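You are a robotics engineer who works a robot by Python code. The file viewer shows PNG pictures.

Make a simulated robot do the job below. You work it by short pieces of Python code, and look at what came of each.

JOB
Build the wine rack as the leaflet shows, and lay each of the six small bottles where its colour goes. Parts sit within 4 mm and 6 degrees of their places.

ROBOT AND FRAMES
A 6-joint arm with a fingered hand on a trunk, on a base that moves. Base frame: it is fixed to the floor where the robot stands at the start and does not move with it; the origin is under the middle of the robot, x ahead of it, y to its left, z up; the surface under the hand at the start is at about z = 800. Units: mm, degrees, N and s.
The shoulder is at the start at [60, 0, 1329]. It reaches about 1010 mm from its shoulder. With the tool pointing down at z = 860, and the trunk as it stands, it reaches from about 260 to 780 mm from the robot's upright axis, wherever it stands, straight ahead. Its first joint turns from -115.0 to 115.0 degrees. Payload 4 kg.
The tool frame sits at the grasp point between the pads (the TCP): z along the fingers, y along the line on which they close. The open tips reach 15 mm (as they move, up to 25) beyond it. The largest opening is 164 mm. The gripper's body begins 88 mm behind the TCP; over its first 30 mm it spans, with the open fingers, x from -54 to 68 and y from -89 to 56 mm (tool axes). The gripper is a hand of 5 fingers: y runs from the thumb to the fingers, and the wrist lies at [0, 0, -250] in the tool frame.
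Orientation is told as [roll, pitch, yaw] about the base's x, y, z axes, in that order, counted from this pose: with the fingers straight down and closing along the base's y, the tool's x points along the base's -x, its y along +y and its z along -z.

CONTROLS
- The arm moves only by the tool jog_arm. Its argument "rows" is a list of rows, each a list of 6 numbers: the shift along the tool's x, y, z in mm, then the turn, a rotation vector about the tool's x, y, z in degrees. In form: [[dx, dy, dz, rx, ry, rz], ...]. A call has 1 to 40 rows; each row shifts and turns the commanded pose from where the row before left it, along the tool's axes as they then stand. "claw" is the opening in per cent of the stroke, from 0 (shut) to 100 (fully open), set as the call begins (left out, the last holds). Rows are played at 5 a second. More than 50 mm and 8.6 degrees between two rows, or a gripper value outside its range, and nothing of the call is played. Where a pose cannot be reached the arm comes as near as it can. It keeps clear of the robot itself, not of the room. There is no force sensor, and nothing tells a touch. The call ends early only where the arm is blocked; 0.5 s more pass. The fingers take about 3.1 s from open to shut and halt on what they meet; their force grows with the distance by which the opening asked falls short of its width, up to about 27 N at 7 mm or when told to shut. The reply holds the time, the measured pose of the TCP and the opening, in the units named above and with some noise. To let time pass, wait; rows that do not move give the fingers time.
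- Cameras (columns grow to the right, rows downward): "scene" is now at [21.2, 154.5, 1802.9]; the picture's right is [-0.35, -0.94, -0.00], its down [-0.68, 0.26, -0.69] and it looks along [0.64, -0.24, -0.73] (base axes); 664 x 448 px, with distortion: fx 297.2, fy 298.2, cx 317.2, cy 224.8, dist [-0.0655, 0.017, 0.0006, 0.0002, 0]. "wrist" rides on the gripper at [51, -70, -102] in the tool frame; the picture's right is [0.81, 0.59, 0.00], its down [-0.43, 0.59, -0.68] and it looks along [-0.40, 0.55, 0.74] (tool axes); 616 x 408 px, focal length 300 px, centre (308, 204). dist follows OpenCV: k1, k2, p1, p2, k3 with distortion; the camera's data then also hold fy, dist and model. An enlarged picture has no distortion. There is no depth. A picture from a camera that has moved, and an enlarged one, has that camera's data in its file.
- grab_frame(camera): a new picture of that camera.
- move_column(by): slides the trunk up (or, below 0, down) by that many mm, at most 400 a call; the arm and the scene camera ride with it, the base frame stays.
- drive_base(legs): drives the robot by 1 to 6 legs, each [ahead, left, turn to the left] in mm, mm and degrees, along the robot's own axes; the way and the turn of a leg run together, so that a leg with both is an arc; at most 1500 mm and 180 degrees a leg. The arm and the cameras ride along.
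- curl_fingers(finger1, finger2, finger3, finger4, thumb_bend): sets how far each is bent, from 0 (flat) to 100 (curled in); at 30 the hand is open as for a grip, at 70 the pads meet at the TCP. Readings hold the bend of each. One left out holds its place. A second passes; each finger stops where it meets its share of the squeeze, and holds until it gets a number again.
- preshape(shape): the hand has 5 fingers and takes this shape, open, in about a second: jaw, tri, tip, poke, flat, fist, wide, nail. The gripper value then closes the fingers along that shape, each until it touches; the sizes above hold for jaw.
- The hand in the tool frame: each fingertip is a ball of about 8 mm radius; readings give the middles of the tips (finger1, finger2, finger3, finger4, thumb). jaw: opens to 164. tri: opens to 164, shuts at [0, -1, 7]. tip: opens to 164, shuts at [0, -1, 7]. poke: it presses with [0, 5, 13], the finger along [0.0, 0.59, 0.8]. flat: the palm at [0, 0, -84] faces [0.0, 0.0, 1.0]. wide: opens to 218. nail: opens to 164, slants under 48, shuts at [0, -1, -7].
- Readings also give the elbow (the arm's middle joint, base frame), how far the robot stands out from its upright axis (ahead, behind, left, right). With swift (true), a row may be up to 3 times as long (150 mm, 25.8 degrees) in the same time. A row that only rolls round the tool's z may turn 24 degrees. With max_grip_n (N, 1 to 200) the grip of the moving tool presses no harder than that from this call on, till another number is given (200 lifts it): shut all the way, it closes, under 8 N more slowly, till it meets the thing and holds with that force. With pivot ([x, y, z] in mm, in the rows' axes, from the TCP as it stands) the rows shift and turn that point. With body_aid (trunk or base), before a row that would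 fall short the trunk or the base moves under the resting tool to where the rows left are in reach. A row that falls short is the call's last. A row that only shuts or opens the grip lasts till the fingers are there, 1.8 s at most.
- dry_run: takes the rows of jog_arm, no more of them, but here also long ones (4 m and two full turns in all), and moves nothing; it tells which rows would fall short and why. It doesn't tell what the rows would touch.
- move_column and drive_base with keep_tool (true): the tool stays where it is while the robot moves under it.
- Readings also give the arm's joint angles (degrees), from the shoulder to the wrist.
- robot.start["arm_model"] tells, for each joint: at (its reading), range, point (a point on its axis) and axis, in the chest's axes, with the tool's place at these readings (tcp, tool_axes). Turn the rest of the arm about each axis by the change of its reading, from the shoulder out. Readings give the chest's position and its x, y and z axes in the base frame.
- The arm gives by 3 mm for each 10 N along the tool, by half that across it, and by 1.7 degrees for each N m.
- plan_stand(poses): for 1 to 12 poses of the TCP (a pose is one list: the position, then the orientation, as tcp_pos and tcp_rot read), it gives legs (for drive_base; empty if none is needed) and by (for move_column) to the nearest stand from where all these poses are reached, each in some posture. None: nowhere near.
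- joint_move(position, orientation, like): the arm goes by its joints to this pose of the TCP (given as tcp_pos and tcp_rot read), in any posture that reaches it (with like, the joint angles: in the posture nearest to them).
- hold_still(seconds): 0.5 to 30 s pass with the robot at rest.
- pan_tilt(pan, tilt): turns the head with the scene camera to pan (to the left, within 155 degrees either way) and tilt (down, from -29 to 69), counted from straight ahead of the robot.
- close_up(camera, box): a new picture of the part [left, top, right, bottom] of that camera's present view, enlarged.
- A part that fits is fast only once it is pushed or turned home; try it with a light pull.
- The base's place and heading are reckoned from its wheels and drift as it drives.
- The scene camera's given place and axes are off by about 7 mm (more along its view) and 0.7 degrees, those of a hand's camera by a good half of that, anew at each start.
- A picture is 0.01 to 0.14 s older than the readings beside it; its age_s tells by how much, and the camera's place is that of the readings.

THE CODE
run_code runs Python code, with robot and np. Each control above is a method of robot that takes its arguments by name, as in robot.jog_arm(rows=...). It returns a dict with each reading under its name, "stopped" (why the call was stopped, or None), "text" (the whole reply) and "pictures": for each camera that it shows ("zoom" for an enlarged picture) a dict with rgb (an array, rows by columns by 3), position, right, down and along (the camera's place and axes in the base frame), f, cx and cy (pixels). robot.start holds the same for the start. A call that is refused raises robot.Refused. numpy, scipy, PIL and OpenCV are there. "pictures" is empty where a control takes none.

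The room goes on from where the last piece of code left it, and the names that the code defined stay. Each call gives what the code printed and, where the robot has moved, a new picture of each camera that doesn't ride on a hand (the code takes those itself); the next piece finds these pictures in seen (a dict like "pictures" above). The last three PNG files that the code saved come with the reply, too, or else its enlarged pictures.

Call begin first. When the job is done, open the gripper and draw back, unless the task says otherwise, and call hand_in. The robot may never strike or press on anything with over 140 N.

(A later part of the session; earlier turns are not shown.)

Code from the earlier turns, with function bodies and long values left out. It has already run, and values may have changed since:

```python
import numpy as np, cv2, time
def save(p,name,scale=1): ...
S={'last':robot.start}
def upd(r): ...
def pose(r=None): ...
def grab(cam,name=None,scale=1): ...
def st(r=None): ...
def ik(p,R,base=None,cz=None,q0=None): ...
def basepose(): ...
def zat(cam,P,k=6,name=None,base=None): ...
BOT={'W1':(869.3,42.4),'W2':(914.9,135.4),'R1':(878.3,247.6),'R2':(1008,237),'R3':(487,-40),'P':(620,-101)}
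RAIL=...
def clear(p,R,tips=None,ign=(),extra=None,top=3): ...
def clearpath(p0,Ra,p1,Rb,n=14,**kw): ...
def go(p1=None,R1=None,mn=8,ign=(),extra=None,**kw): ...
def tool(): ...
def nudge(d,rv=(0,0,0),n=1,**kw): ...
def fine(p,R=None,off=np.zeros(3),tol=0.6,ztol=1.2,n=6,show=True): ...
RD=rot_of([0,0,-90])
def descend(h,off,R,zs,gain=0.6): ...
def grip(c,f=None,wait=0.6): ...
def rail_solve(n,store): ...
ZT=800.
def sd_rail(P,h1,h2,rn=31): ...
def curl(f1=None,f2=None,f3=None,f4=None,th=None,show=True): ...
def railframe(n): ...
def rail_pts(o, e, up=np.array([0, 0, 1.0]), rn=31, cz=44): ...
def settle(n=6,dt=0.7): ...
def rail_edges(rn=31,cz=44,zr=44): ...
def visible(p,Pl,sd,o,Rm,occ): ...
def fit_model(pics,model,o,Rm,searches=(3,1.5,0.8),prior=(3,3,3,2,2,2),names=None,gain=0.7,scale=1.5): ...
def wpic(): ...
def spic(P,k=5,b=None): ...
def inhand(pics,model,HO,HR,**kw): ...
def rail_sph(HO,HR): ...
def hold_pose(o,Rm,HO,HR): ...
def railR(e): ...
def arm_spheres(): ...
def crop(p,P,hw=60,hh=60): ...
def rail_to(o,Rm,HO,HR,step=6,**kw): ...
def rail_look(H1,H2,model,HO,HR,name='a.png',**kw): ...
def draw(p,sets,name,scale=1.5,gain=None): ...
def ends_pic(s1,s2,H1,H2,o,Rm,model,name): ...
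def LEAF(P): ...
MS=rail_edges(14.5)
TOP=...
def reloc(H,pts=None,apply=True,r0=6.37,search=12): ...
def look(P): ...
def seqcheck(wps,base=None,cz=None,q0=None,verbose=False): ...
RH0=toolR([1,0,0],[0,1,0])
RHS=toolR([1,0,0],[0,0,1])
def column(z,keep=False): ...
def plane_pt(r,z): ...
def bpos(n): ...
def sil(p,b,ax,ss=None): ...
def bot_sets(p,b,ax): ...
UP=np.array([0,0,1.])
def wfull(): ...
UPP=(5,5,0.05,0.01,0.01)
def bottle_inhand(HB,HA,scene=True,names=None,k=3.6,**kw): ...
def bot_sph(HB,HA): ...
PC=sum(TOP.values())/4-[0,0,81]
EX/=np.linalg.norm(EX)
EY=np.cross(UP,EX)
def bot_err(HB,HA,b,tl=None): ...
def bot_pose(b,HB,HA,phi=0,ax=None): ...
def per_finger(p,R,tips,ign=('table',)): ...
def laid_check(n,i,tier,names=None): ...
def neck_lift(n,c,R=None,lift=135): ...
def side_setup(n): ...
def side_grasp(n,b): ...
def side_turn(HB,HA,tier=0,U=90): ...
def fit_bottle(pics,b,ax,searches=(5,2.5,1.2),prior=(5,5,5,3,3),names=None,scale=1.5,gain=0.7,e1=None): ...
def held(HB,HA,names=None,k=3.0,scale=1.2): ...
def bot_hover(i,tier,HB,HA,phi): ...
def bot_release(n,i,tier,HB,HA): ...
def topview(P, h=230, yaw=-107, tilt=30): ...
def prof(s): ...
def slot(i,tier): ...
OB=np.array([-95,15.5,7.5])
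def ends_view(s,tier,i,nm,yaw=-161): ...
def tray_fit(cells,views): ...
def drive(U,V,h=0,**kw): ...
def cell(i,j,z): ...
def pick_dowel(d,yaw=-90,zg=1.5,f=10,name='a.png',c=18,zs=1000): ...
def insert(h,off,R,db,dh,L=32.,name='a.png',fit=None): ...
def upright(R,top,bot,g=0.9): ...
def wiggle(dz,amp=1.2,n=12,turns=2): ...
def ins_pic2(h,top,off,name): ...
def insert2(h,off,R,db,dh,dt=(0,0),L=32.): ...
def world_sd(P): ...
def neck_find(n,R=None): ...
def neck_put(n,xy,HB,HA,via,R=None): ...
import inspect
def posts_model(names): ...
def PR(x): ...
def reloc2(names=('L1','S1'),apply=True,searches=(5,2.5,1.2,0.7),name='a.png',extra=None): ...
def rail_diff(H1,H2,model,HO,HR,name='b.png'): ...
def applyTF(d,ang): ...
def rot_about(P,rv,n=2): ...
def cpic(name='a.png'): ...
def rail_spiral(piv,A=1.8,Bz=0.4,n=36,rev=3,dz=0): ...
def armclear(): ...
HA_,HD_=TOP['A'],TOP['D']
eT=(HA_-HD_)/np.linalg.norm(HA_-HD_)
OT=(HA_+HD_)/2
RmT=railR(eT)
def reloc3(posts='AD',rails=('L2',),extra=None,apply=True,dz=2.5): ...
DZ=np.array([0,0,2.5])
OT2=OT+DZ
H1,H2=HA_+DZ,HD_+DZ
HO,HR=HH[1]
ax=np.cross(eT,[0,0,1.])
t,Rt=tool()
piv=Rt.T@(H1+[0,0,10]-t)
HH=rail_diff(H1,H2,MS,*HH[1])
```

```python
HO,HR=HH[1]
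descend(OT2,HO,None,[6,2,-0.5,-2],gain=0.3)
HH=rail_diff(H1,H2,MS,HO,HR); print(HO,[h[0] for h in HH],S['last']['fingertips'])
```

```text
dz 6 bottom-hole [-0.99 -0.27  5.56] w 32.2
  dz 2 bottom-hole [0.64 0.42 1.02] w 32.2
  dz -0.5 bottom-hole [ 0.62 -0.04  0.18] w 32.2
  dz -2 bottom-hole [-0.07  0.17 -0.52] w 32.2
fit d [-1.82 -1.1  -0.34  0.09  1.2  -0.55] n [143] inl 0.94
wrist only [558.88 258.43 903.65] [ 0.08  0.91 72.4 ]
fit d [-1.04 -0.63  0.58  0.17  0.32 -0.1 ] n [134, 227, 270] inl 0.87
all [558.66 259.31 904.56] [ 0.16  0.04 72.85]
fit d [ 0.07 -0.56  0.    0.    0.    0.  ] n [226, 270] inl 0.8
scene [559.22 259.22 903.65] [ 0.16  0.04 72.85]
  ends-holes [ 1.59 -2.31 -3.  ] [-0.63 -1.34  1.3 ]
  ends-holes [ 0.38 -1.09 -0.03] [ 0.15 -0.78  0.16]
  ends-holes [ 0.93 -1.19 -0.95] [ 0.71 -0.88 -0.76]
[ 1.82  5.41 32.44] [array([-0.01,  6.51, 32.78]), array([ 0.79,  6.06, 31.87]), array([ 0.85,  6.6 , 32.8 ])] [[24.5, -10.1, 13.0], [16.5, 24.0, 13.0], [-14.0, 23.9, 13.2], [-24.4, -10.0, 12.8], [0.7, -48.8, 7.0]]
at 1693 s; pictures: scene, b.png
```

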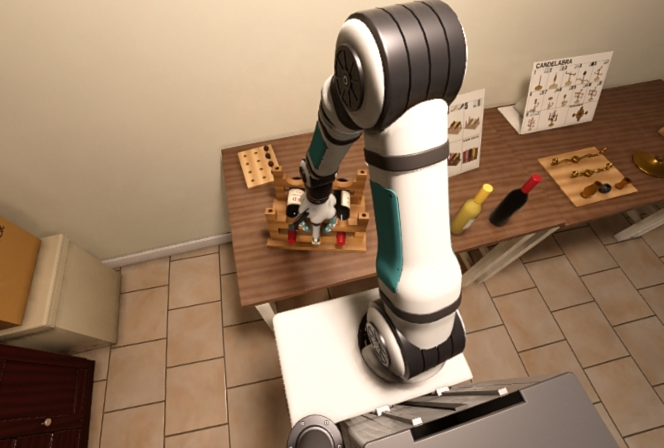

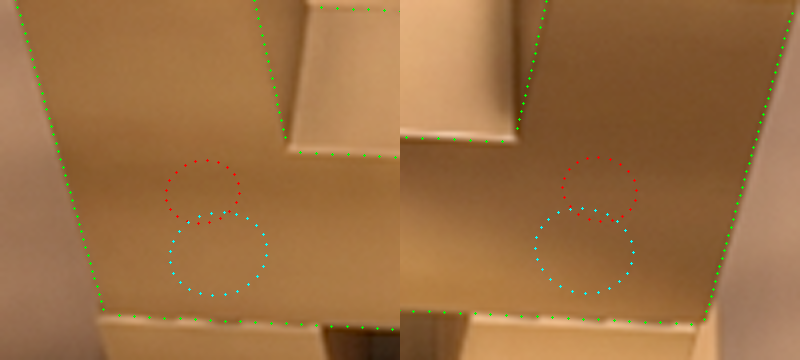

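```python
curl(52,53,53,52,50); curl(44,50,50,44,50); nudge([0,0,30],n=6); nudge([0,0,110],n=6)
RAIL['S2']=[HA_+[0,0,81],HD_+[0,0,81]]; S['dow']=False
go([560,60,1120],RD); upd(robot.hold_still(seconds=0.5))
z=zat('scene',PC+[0,0,70],4); save(z['rgb'],'a.png')
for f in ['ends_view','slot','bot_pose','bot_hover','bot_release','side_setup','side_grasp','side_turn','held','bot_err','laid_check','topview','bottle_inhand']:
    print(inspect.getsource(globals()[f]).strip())
```

```text
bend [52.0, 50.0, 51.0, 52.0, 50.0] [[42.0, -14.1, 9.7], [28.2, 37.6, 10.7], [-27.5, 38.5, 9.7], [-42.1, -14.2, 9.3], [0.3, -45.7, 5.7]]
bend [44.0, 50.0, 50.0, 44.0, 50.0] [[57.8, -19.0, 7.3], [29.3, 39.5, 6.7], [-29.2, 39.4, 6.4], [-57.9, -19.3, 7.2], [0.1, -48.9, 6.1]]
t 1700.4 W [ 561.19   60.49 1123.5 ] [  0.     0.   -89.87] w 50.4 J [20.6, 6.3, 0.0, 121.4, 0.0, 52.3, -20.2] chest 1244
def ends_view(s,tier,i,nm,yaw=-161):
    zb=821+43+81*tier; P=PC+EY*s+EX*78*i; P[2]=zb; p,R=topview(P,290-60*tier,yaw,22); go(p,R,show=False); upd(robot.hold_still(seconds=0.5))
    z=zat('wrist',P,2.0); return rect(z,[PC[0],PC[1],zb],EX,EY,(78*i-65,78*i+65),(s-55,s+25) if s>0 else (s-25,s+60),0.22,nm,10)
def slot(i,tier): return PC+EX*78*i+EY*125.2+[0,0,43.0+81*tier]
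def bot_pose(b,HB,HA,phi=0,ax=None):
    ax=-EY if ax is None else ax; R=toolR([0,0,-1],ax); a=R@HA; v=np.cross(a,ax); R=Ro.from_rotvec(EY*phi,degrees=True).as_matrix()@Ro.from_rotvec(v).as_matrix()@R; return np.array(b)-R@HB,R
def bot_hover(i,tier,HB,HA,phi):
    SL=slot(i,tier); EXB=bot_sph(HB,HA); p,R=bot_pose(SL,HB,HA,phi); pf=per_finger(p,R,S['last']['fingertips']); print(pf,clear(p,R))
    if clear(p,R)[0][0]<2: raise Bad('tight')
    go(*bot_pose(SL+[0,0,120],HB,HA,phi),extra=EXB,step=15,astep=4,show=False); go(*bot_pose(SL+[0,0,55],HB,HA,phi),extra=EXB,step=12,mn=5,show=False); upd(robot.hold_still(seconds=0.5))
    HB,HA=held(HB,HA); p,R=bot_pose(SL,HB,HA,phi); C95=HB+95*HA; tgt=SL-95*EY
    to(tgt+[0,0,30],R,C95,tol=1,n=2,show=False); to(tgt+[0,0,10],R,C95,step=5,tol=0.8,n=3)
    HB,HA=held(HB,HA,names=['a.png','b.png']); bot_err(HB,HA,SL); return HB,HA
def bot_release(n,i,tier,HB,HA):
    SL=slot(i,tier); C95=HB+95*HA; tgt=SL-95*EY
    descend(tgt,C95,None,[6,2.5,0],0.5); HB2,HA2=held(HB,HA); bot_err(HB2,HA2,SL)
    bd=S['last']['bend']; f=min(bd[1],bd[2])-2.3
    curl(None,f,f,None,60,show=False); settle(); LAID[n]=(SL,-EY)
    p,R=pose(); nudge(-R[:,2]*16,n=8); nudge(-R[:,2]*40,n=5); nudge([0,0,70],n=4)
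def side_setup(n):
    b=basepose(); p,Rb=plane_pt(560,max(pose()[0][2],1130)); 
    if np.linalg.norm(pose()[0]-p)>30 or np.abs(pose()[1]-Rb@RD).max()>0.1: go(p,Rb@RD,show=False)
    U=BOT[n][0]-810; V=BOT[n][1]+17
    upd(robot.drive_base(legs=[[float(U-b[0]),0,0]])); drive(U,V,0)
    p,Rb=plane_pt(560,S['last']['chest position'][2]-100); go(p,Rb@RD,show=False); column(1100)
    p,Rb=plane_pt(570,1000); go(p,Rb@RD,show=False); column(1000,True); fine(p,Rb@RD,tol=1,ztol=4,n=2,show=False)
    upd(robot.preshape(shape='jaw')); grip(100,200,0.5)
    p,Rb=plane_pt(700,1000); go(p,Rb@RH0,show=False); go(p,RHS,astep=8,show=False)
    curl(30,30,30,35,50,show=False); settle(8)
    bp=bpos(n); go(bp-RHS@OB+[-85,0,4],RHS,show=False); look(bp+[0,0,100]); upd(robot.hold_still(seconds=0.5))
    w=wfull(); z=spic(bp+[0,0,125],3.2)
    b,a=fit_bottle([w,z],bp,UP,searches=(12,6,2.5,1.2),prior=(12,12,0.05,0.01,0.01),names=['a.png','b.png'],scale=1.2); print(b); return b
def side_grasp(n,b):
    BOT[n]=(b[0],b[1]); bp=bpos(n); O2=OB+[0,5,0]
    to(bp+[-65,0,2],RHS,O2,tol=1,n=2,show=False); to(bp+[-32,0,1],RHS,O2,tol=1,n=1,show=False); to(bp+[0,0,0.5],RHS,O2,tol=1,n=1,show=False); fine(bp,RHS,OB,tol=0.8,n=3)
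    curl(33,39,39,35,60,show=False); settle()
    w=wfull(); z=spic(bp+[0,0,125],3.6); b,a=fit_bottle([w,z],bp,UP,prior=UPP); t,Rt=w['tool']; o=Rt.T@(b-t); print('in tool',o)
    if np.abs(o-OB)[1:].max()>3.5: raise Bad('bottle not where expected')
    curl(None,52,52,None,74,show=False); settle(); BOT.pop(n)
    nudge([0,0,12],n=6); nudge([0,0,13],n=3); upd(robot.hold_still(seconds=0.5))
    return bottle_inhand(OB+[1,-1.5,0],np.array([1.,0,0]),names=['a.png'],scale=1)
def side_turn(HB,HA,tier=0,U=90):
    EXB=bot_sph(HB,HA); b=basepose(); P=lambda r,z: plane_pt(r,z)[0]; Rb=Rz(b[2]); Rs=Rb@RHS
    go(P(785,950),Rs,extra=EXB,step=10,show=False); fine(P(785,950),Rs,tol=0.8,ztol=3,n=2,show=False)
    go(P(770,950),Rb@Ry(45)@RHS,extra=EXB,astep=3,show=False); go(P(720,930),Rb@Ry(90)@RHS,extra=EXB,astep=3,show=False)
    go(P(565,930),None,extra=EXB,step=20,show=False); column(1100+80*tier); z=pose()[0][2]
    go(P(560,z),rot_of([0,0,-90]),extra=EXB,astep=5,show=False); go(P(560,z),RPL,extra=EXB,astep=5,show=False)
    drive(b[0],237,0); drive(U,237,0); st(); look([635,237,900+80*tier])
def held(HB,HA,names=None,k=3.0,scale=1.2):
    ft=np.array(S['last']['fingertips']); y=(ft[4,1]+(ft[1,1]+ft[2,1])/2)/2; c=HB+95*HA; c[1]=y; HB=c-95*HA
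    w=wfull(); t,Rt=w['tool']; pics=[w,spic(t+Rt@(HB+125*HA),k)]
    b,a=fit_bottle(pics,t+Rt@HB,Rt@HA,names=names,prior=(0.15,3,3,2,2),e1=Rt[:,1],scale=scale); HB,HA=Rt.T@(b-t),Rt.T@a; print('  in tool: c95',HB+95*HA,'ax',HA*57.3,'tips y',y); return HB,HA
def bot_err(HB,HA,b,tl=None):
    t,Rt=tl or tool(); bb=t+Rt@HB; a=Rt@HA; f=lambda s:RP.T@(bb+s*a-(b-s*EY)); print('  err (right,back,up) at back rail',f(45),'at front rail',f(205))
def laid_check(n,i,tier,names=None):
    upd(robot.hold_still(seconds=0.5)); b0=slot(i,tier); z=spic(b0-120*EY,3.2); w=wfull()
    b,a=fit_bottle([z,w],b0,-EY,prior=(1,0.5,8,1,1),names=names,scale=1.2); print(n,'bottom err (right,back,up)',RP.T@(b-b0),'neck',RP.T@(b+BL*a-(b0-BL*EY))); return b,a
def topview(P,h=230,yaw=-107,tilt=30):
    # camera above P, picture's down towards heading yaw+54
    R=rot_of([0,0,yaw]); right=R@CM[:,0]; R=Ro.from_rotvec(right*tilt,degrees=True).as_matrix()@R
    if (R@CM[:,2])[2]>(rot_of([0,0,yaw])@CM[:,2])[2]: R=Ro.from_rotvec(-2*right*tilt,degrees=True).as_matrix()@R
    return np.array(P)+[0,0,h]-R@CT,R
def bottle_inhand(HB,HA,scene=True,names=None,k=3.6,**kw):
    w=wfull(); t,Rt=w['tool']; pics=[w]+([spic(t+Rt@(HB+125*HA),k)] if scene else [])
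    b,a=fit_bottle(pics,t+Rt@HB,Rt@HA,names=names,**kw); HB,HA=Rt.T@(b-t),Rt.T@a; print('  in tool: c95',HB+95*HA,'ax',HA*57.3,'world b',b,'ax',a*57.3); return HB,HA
at 1701 s; pictures: scene, a.png
```

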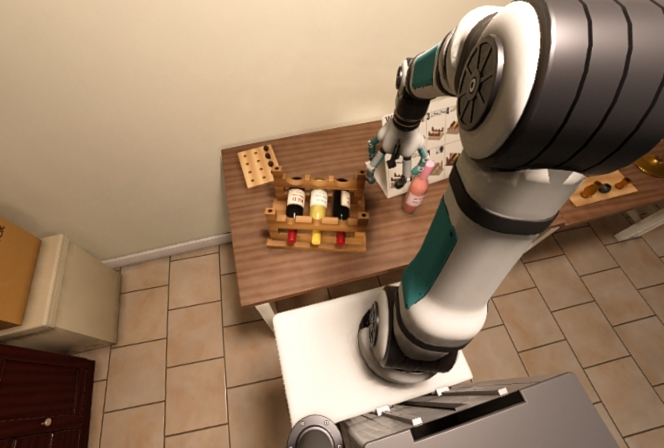

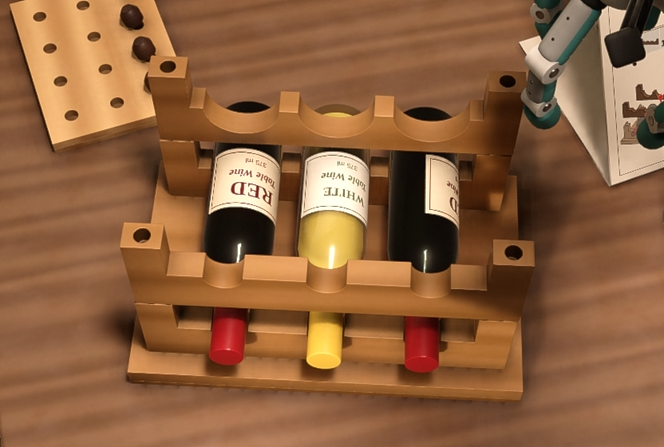

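```python
def side_setup2(n,rr=700):
    b=basepose(); p,Rb=plane_pt(560,max(pose()[0][2],1130)); 
    if np.linalg.norm(pose()[0]-p)>30 or np.abs(pose()[1]-Rb@RD).max()>0.1: go(p,Rb@RD,show=False)
    U=BOT[n][0]-810; V=BOT[n][1]+17
    upd(robot.drive_base(legs=[[float(U-b[0]),0,0]])); drive(U,V,0)
    p,Rb=plane_pt(560,S['last']['chest position'][2]-100); go(p,Rb@RD,show=False); column(1100)
    p,Rb=plane_pt(570,1000); go(p,Rb@RD,show=False); column(1000,True); fine(p,Rb@RD,tol=1,ztol=4,n=2,show=False)
# first a low look at the rack's joints from farther back
p,Rb=plane_pt(560,1135); go(p,Rb@RD,show=False)
upd(robot.drive_base(legs=[[-300,0,0]])); print(basepose())
side_setup2('P'); st()
look(PC+[0,0,50]); upd(robot.hold_still(seconds=0.5)); b=grab('scene')
z=zat('scene',PC+[0,0,70],4,None,b); save(z['rgb'],'a.png')
z=zat('scene',TOP['D']-[0,0,40],6,None,b); draw(z,[],'b.png',1.6,0.7);
```

```text
[-197.65  203.05    0.57]
base [-196.13  -90.52    0.18]
t 1714.1 W [374.7  -85.66 999.  ] [  0.    -0.3  -89.77] w 50.4 J [-0.3, 12.3, 0.0, 95.2, -0.2, 72.4, 0.3] chest 998
at 1716 s; pictures: scene, a.png, b.png
```

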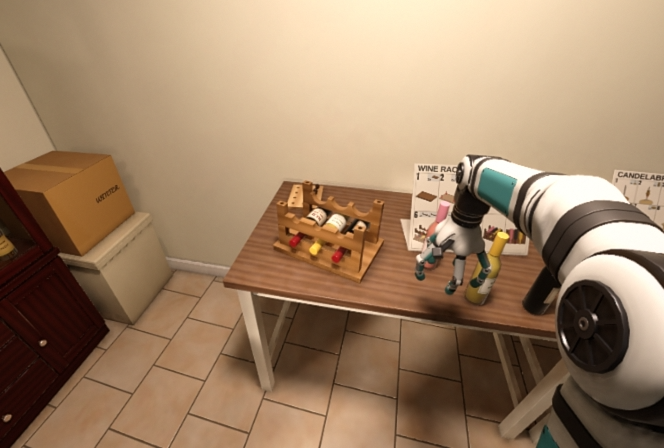

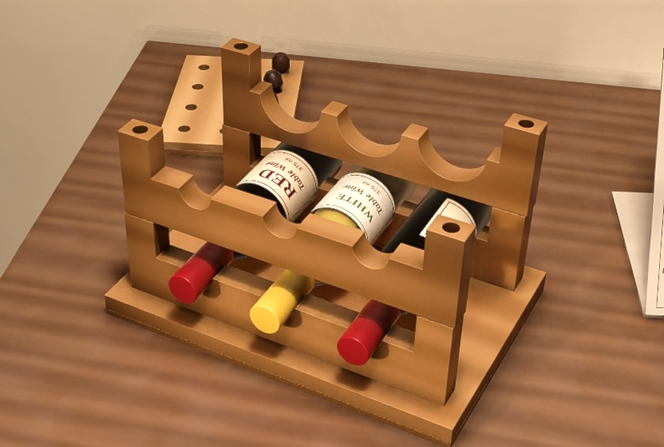

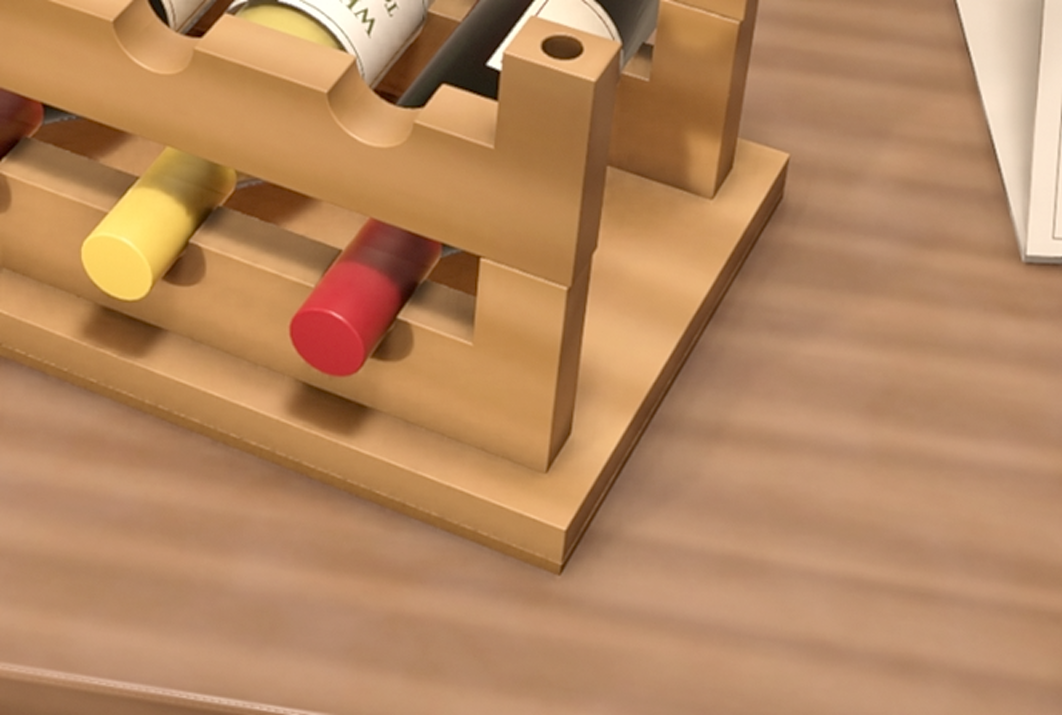

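```python
TOP2={n:TOP[n]+[0,0,83.5] for n in 'ABCD'}
RAIL['L2']=[TOP2['B'].copy(),TOP2['C'].copy()]; RAIL['S2']=[TOP2['A'].copy(),TOP2['D'].copy()]
def slot(i,tier): return PC+EX*78*i+EY*125.2+[0,0,43.0+83*tier]
reloc(TOP2,search=16); reloc(TOP2,apply=False); print(basepose())
def side_setup3(n,rr=700):
    upd(robot.preshape(shape='jaw')); grip(100,200,0.5)
    p,Rb=plane_pt(rr,1000); go(p,Rb@RH0,show=False); go(p,RHS,astep=8,show=False)
    curl(30,30,30,35,50,show=False); settle(8)
    bp=bpos(n); go(bp-RHS@OB+[-85,0,4],RHS,show=False); look(bp+[0,0,100]); upd(robot.hold_still(seconds=0.5))
    w=wfull(); z=spic(bp+[0,0,125],3.2)
    b,a=fit_bottle([w,z],bp,UP,searches=(12,6,2.5,1.2),prior=(12,12,0.05,0.01,0.01),names=['a.png','b.png'],scale=1.2); print(b); return b
print(RHS,RH0,OB)
tips=[[86,-28,7],[53,73,7],[-53,73,7],[-86,-28,7],[0,-90,7]]
for rr in (700,660):
    p,Rb=plane_pt(rr,1000); print(rr,clearpath(*pose(),p,Rb@RH0,tips=tips),clearpath(p,Rb@RH0,p,RHS,tips=tips),seqcheck([pose(),(p,Rb@RH0),(p,RHS),(bpos('P')-RHS@OB+[-85,0,4],RHS),(bpos('P')-RHS@OB,RHS)]), clearpath(p,RHS,bpos('P')-RHS@OB+[-85,0,4],RHS,tips=tips))
```

```text
A [ 4.09 -0.65] 6.33 0.85
   B [ 4.27 -0.7 ] 6.28 0.71
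   C [ 2.09 -0.13] 6.31 0.87
   D [ 2.31 -0.46] 6.33 0.94
reloc shift [-3.19  0.48] ang 0.3 res 0.5917571972777296
   A [ 0.15 -0.43] 6.34 0.88
   B [0.57 0.41] 6.34 0.74
   C [-0.33  0.47] 6.31 0.96
   D [-0.18 -0.53] 6.34 0.84
[-197.47  -93.8     0.49]
[[ 0.  0.  1.]
 [ 0. -1.  0.]
 [ 1.  0.  0.]] [[0. 0. 1.]
 [1. 0. 0.]
 [0. 1. 0.]] [-95.   15.5   7.5]
700 [(29.6, 'W1'), (69.0, 'P'), (101.7, 'table')] [(32.4, 'W1'), (67.8, 'P'), (101.6, 'table')] [15.3, 16.6, 11.2, 11.9] [(5.0, 'table'), (35.4, 'W1'), (58.3, 'P')]
660 [(32.5, 'W1'), (101.7, 'table'), (108.7, 'P')] [(32.2, 'W1'), (101.6, 'table'), (107.8, 'P')] [9.0, 9.6, 10.5, 11.9] [(5.0, 'table'), (32.3, 'W1'), (58.3, 'P')]
at 1717 s; pictures: scene, 3023_zoom.png, 3024_zoom.png, 3025_zoom.png
```

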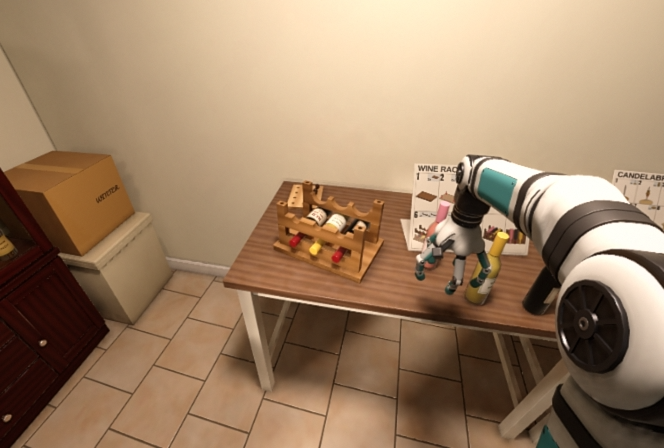

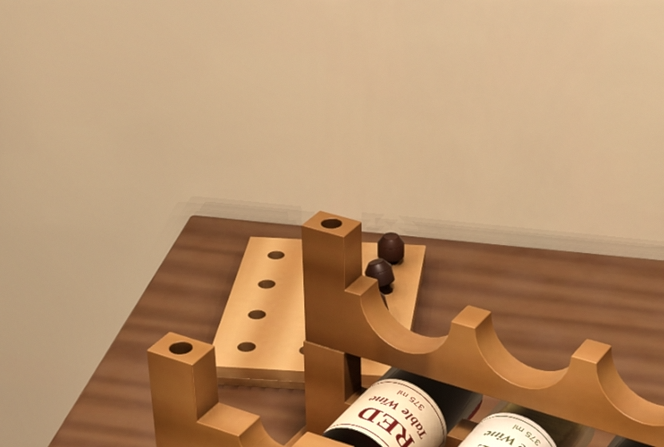

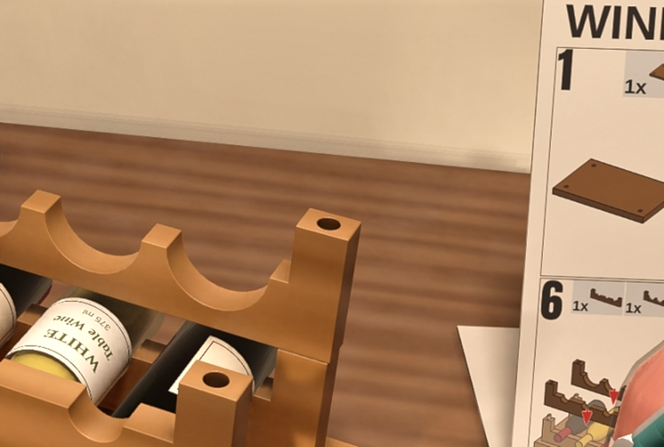

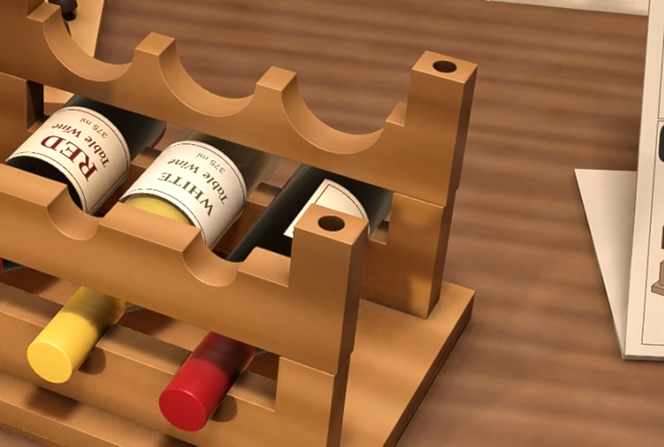

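```python
bP=side_setup3('P'); st(); print(clear(bP-RHS@OB,RHS,top=5))
```

```text
bend [30.0, 30.0, 30.0, 35.0, 50.0] [[86.4, -27.7, 6.9], [52.8, 72.8, 7.4], [-52.2, 72.7, 6.3], [-76.3, -25.5, 5.4], [0.0, -45.5, 4.7]]
bottle fit d [ 4.16 -0.36  0.01 -0.   -0.  ] n [100, 215] inl 0.74
[ 610.84 -101.99  800.01]
t 1732.2 W [520.48 -88.73 900.6 ] [-13.5   89.8  166.43] w 72.5 J [-0.2, 34.4, 0.0, 125.2, 0.7, -69.4, 89.9] chest 998
[(3.6, 'P'), (7.0, 'table'), (57.8, 'leaflet'), (60.2, 'W1'), (106.1, 'S2')]
at 1732 s; pictures: scene, a.png, b.png
```

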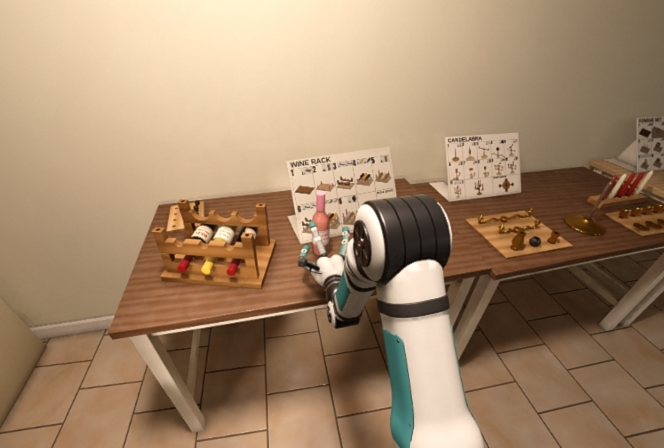

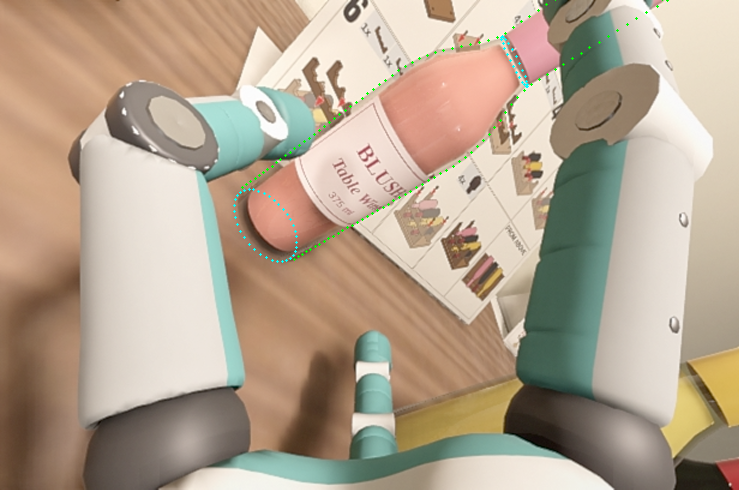

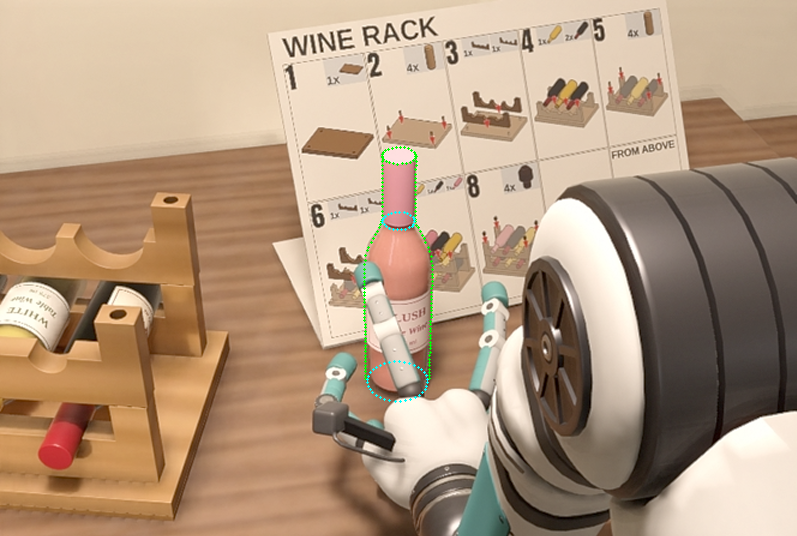

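```python
HB,HA=side_grasp('P',bP); st()
```

```text
fine 1 at [ 610.95 -101.76  800.33] err [0.11 0.23 0.33] rot [161.09  89.76 -18.97]
bend [33.0, 39.0, 39.0, 35.0, 60.0] [[79.7, -25.8, 6.8], [42.0, 57.9, 7.7], [-42.5, 58.0, 7.3], [-76.3, -25.5, 5.4], [-0.5, -28.3, 6.1]]
bottle fit d [-2.27  0.51  0.01  0.   -0.  ] n [83, 167] inl 0.68
in tool [-95.42  16.39   9.78]
bend [33.0, 45.0, 45.0, 35.0, 70.0] [[79.7, -25.8, 6.8], [33.7, 47.8, 6.8], [-34.8, 48.9, 6.7], [-76.3, -25.5, 5.4], [-0.6, -20.9, 12.4]]
bottle fit d [-4.55 -0.66  2.01 -0.4   2.14] n [51, 174] inl 0.82
  in tool: c95 [ 3.01 13.38 12.06] ax [57.26  0.38 -2.15] world b [618.54 -99.82 826.19] ax [-2.09 -0.45 57.26]
t 1746.2 W [603.03 -87.74 918.5 ] [-61.3   89.9  118.73] w 64.8 J [-0.2, 38.7, 0.0, 110.8, 0.8, -59.6, 89.7] chest 999
at 1746 s; pictures: scene, a.png
```

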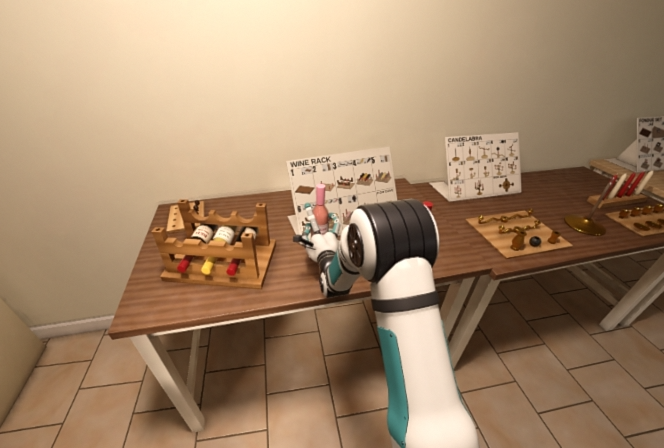

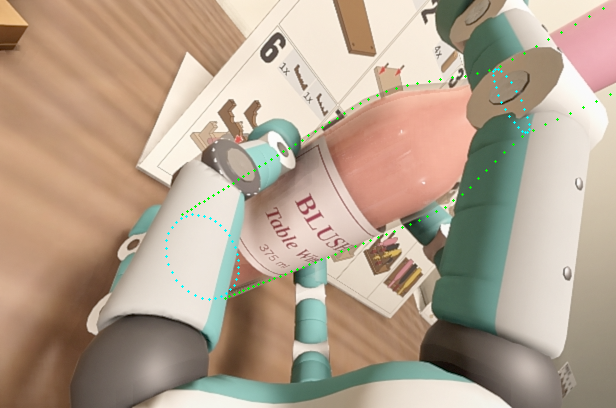

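```python
upd(robot.hold_still(seconds=1.0)); HB2,HA2=held(HB,HA,names=['a.png','b.png'],k=3.6,scale=1.5); print(S['last']['fingertips'],S['last']['bend'])
```

```text
bottle fit d [-0.13  1.17 -2.62 -1.34  0.23] n [62, 177] inl 0.78
  in tool: c95 [ 0.43 13.76 13.33] ax [57.29  0.61 -0.8 ] tips y 13.900000000000002
[[79.7, -25.8, 6.8], [30.7, 48.5, 6.3], [-34.8, 48.9, 6.7], [-76.3, -25.5, 5.4], [-0.6, -20.9, 12.4]] [33.0, 45.0, 45.0, 35.0, 70.0]
at 1747 s; pictures: scene, a.png, b.png
```

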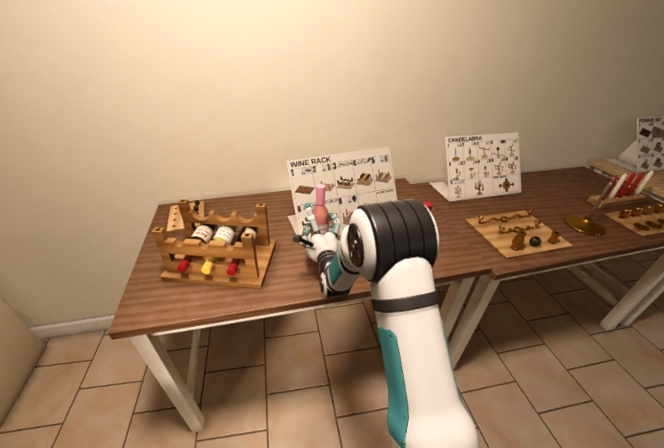

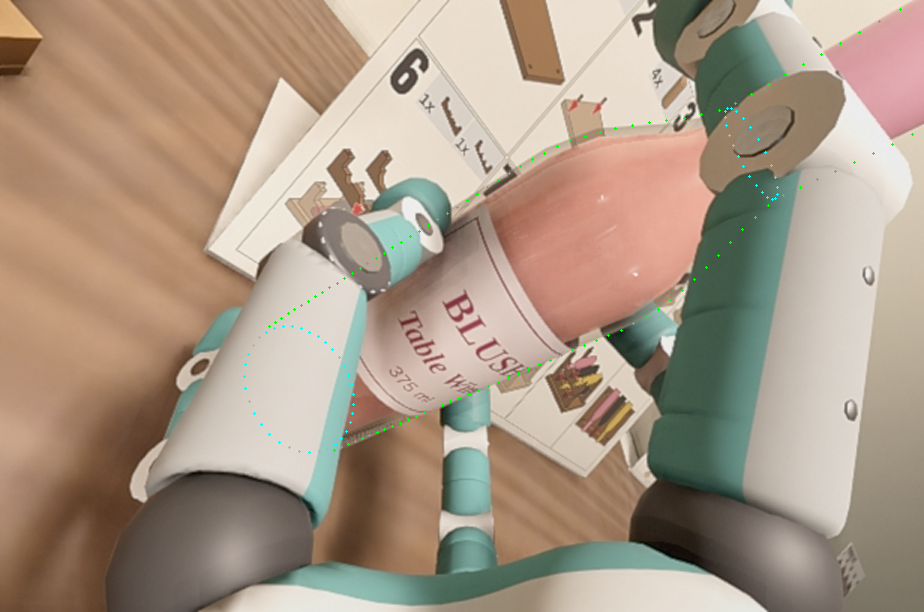

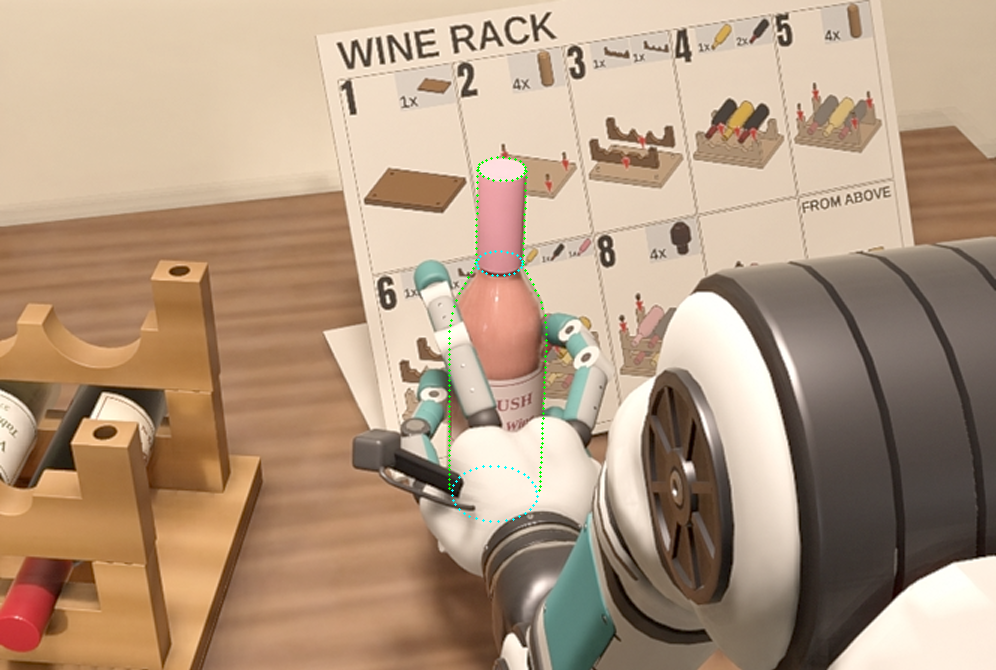

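```python
HB,HA=HB2,HA2
t,Rt=tool(); bb=t+Rt@HB; print(bb)
g=np.array([bb[0],bb[1],ZT]); descend(g,HB,None,[12,5,1.5,-1],0.0)
curl(33,39,39,35,60,show=False); settle()
w=wfull(); z=spic(g+[0,0,125],3.6); b,a=fit_bottle([w,z],g,UP,prior=UPP); t,Rt=w['tool']; print('world',b,'in tool',Rt.T@(b-t))
BOT['P']=(b[0],b[1]); bp=bpos('P')
fine(bp,RHS,np.array([-95,15.5,6.0]),tol=0.7,n=3)
w=wfull(); z=spic(bp+[0,0,125],3.6); b,a=fit_bottle([w,z],bp,UP,prior=UPP,names=['a.png','b.png'],scale=1.2); t,Rt=w['tool']; print('world',b,'in tool',Rt.T@(b-t))
```

```text
[617.6  -99.91 823.48]
  dz 12 bottom-hole [-1.48  0.55 14.19] w 64.8
  dz 5 bottom-hole [-1.72  0.6   4.39] w 64.8
  dz 1.5 bottom-hole [-2.55  1.03  2.  ] w 64.8
  dz -1 bottom-hole [-1.05  1.07  0.94] w 64.8
bend [33.0, 39.0, 39.0, 35.0, 60.0] [[79.7, -25.8, 6.8], [41.1, 58.5, 6.1], [-41.7, 58.3, 7.2], [-76.3, -25.5, 5.4], [-0.4, -29.3, 6.7]]
bottle fit d [ 5.84 -1.34 -0.    0.01 -0.  ] n [72, 173] inl 0.83
world [611.78 -98.53 800.  ] in tool [-94.07  11.23  10.86]
fine 2 at [611.77 -98.34 799.52] err [-0.01  0.2  -0.48] rot [135.08  89.84 -44.9 ]
bottle fit d [-0.75 -0.06 -0.01  0.    0.  ] n [88, 162] inl 0.8
world [612.53 -98.49 799.99] in tool [-94.53  15.66   6.77]
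at 1755 s; pictures: scene, a.png, b.png
```

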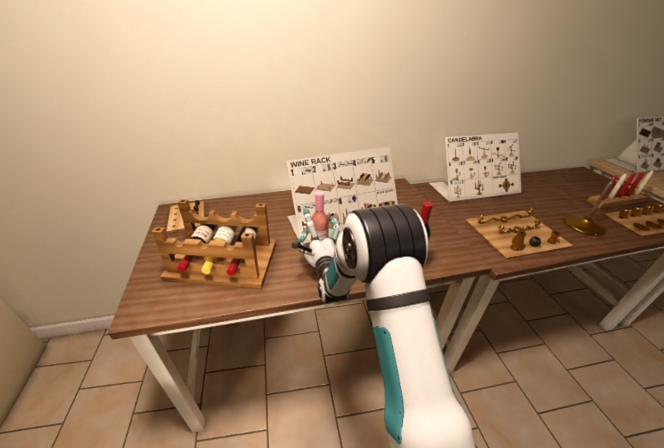

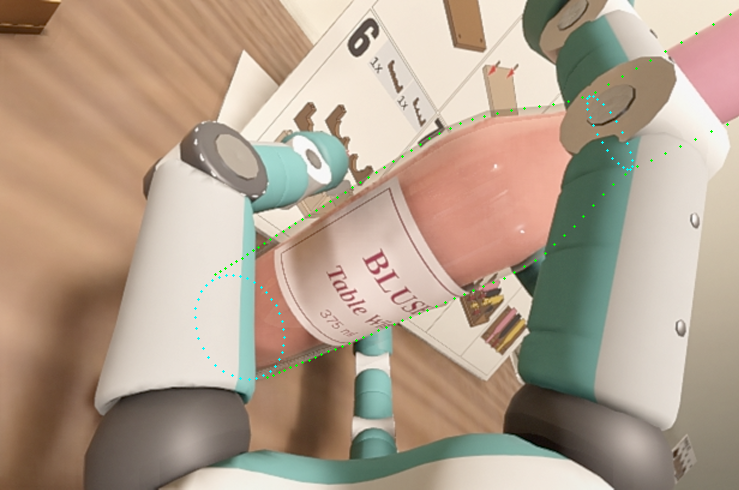

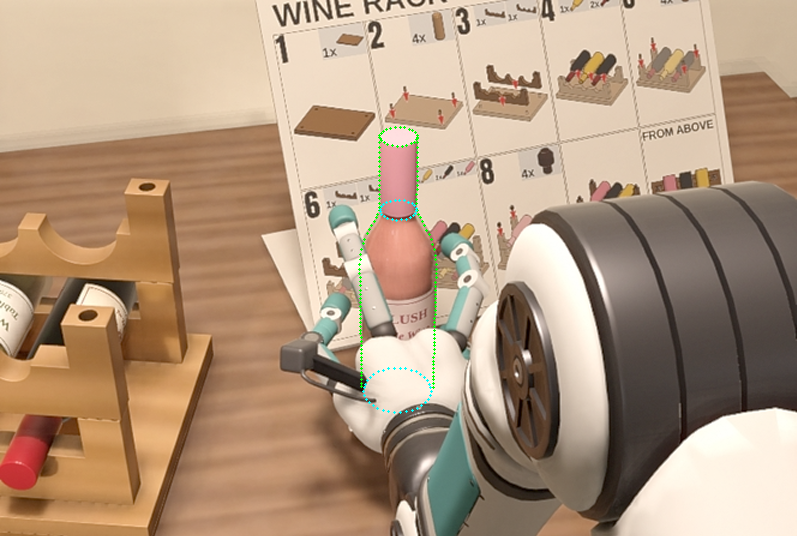

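```python
curl(None,52,52,None,74,show=False); settle(); BOT.pop('P')
nudge([0,0,12],n=6); nudge([0,0,13],n=3); upd(robot.hold_still(seconds=0.8))
HB,HA=held(np.array([-94.5,14,8.]),np.array([1.,0,0]),names=['a.png'],k=3.6,scale=1.2); st()
```

```text
bend [33.0, 45.0, 44.0, 35.0, 70.0] [[79.7, -25.8, 6.8], [34.4, 49.1, 7.3], [-35.8, 50.2, 8.4], [-76.3, -25.5, 5.4], [-0.1, -20.9, 9.7]]
bottle fit d [ 0.4   0.25  0.82  1.55 -0.06] n [49, 179] inl 0.85
  in tool: c95 [ 1.32 14.08  8.25] ax [57.28 -0.06 -1.55] tips y 13.675
t 1760.4 W [608.39 -83.77 920.  ] [-117.6    89.8    62.43] w 64.9 J [-0.5, 39.3, 0.0, 109.8, 1.2, -59.3, 89.5] chest 999
at 1760 s; pictures: scene, a.png
```

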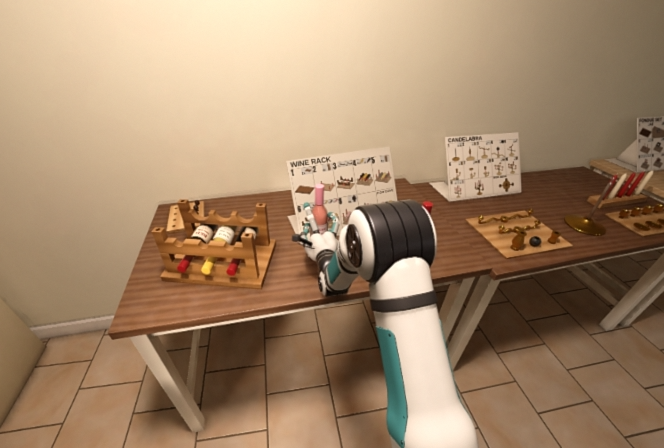

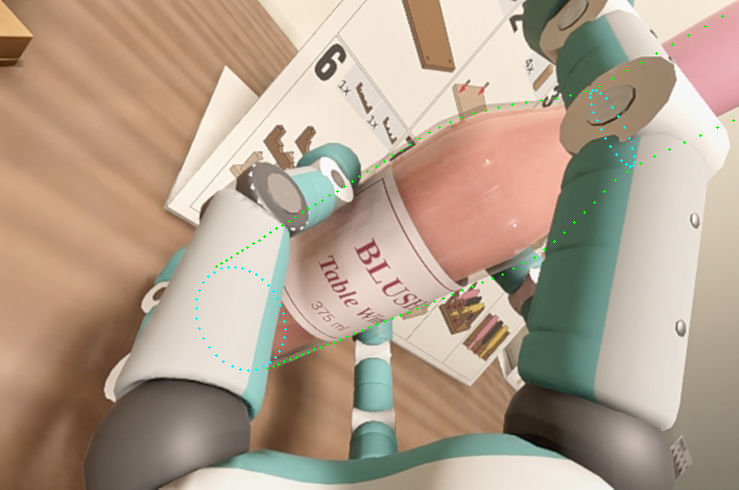

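```python
side_turn(HB,HA,tier=1); reloc(TOP2,search=16); reloc(TOP2,apply=False); HB,HA=held(HB,HA,names=['a.png','b.png']); print(S['last']['fingertips'])
for phi in (14,18,22,26):
    p,R=bot_pose(slot(-1,1),HB,HA,phi); print(phi,per_finger(p,R,S['last']['fingertips']),clear(p,R),ik(p,R))
```

```text
base [-197.21  248.15    0.04]
base [ 83.75 235.48   0.03]
t 1786.0 W [ 644.68  237.21 1107.8 ] [  0.4   -0.3  -17.57] w 64.9 J [0.1, 13.6, 0.0, 103.8, 0.3, 62.1, -72.6] chest 1176
   A [ 0.2  -5.34] 6.38 0.94
   B [ 0.11 -5.65] 6.37 0.92
   C [-2.55 -4.91] 6.38 1.0
   D [-1.85 -4.78] 6.39 0.9
reloc shift [1.02 5.17] ang 0.41 res 0.5190427711288237
   A [ 0.16 -0.43] 6.39 0.95
   B [0.33 0.34] 6.36 0.92
   C [-0.45  0.53] 6.38 0.97
   D [-0.08 -0.5 ] 6.4 0.9
bottle fit d [-0.08  2.47 -0.76 -1.35 -0.43] n [63, 163] inl 0.81
  in tool: c95 [ 0.62 13.04 10.74] ax [57.3  -0.49 -0.2 ] tips y 13.125
[[79.7, -25.8, 6.8], [33.4, 48.5, 7.4], [-32.5, 47.8, 8.4], [-76.3, -25.5, 5.4], [-0.5, -21.9, 11.4]]
14 ['S2 12.2', 'S2 50.7', 'L2 0.8', 'L2 7.2', 'L2 30.0'] [(0.8, 'L2'), (12.2, 'S2'), (43.7, 'laidR3')] (array([  1.3 ,  30.43,   0.  , 105.62,  20.39,  41.6 , -88.3 ]), np.float64(39.396718179663985))
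18 ['S2 12.2', 'S2 51.8', 'L2 3.4', 'L2 7.2', 'L2 29.8'] [(3.4, 'L2'), (12.2, 'S2'), (41.2, 'laidR3')] (array([  3.14,  30.5 ,   0.  , 106.6 ,  26.88,  41.3 , -95.21]), np.float64(39.69852458717637))
22 ['S2 12.2', 'S2 53.0', 'L2 4.6', 'L2 6.8', 'L2 29.5'] [(4.6, 'L2'), (12.2, 'S2'), (38.8, 'laidR3')] (array([   4.96,   30.8 ,    0.  ,  107.44,   33.36,   41.57, -102.14]), np.float64(39.42743676211631))
26 ['S2 12.2', 'S2 54.2', 'L2 5.7', 'L2 6.7', 'L2 28.9'] [(5.7, 'L2'), (12.2, 'S2'), (36.4, 'laidR3')] (array([   6.75,   31.33,    0.  ,  108.12,   39.62,   42.4 , -108.89]), np.float64(38.59761669498838))
at 1788 s; pictures: scene, a.png, b.png
```

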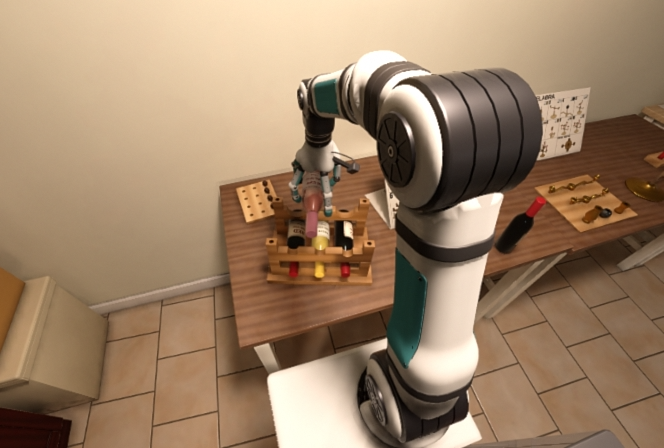

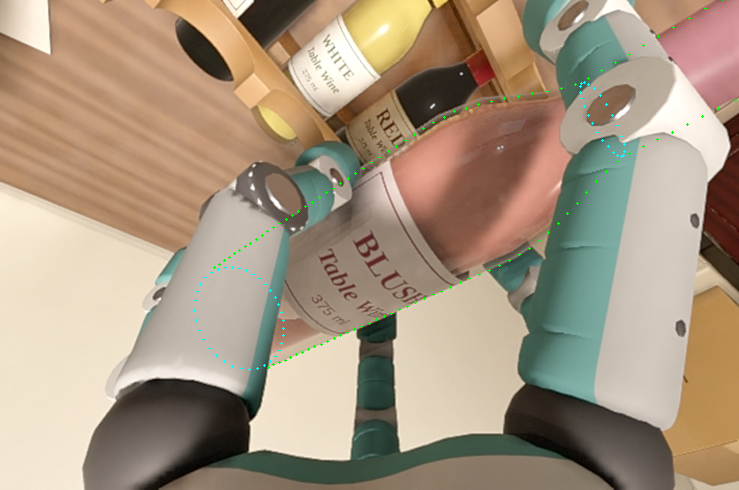

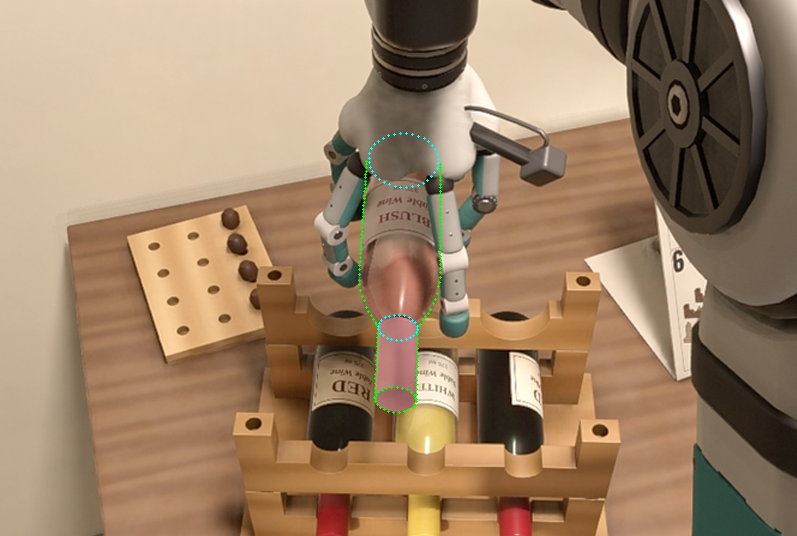

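```python
HB,HA=bot_hover(-1,1,HB,HA,23); print(S['last']['fingertips'])
```

```text
['S2 12.2', 'S2 53.3', 'L2 4.9', 'L2 6.7', 'L2 29.4'] [(4.9, 'L2'), (12.2, 'S2'), (38.2, 'laidR3')]
bottle fit d [-0.98 -0.47  0.37  0.01  0.21] n [62, 177] inl 0.77
  in tool: c95 [ 0.98 11.06 10.27] ax [57.3  -0.29 -0.21] tips y 12.05
fine 3 at [684.45 301.97 957.75] err [-2.55 -0.35  0.75] rot [ 22.92   0.09 -17.9 ]
bottle fit d [-0.46  0.62 -0.25 -0.2   0.05] n [61, 174] inl 0.85
  in tool: c95 [ 0.73 11.51 10.88] ax [57.3  -0.24 -0.01] tips y 11.975000000000001
  err (right,back,up) at back rail [ 0.96 -2.07 10.35] at front rail [-0.72 -2.06 10.37]
[[79.7, -25.8, 6.8], [31.6, 46.9, 8.4], [-31.6, 47.0, 7.6], [-76.3, -25.5, 5.4], [0.1, -23.0, 12.4]]
at 1797 s; pictures: scene, a.png, b.png
```

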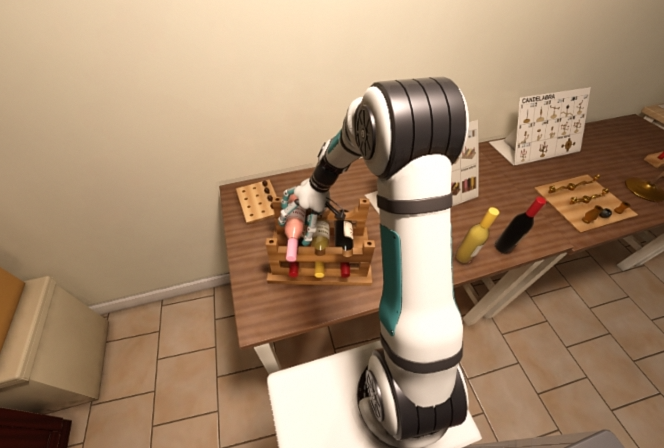

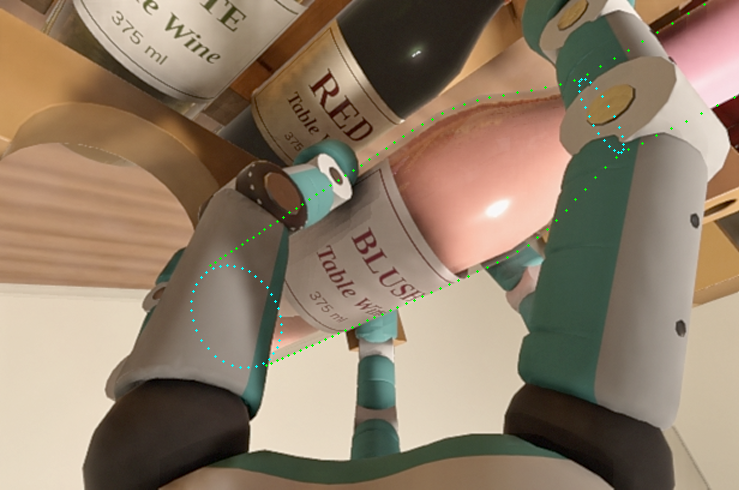

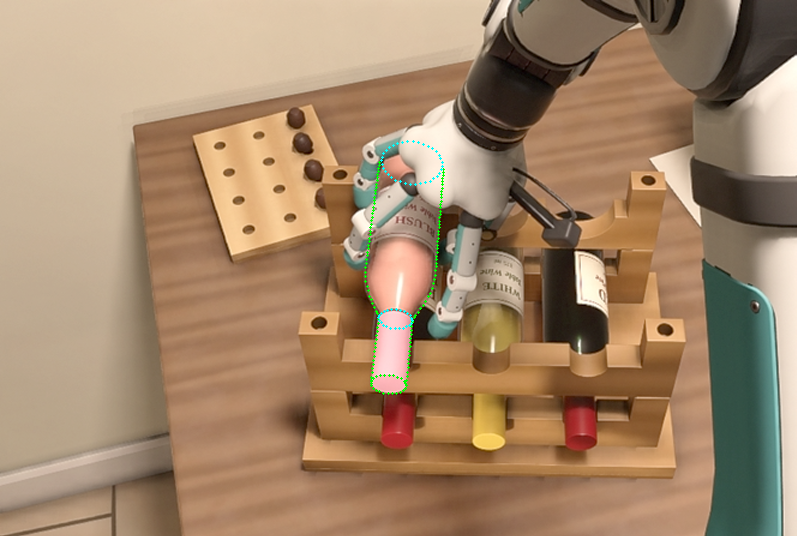

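```python
nudge(EY*1.5); bot_err(HB,HA,slot(-1,1)); bot_release('P',-1,1,HB,HA); st()
upd(robot.hold_still(seconds=0.5)); laid_check('P',-1,1,names=['a.png','b.png']);
```

```text
err (right,back,up) at back rail [-0.04 -0.97  9.94] at front rail [-1.42 -0.96  9.97]
  dz 6 bottom-hole [-0.17 -0.85  5.16] w 64.9
  dz 2.5 bottom-hole [-0.07 -0.    3.05] w 64.9
  dz 0 bottom-hole [0.59 0.6  1.07] w 64.9
bottle fit d [-0.77 -0.54  0.45  0.47 -0.01] n [47, 175] inl 0.87
  in tool: c95 [ 1.18 11.21 10.34] ax [57.3  -0.25 -0.48] tips y 11.975000000000001
  err (right,back,up) at back rail [-0.06 -0.07  1.1 ] at front rail [-0.7  -0.06  2.22]
bend [33.0, 43.0, 44.0, 35.0, 56.0] [[79.7, -25.8, 6.8], [35.9, 52.7, 7.8], [-37.6, 50.0, 6.2], [-76.3, -25.5, 5.4], [-0.1, -43.0, 10.2]]
t 1809.4 W [ 677.1   267.37 1072.4 ] [ 23.    -0.1  -17.76] w 64.6 J [7.6, 18.8, 0.0, 105.3, 28.2, 54.8, -95.6] chest 1177
bottle fit d [-1.76 -0.16  2.72 -0.17 -1.29] n [257, 65] inl 0.66
P bottom err (right,back,up) [-0.45 -2.74 -0.36] neck [ 0.36 -2.68  5.03]
at 1810 s; pictures: scene, a.png, b.png
```

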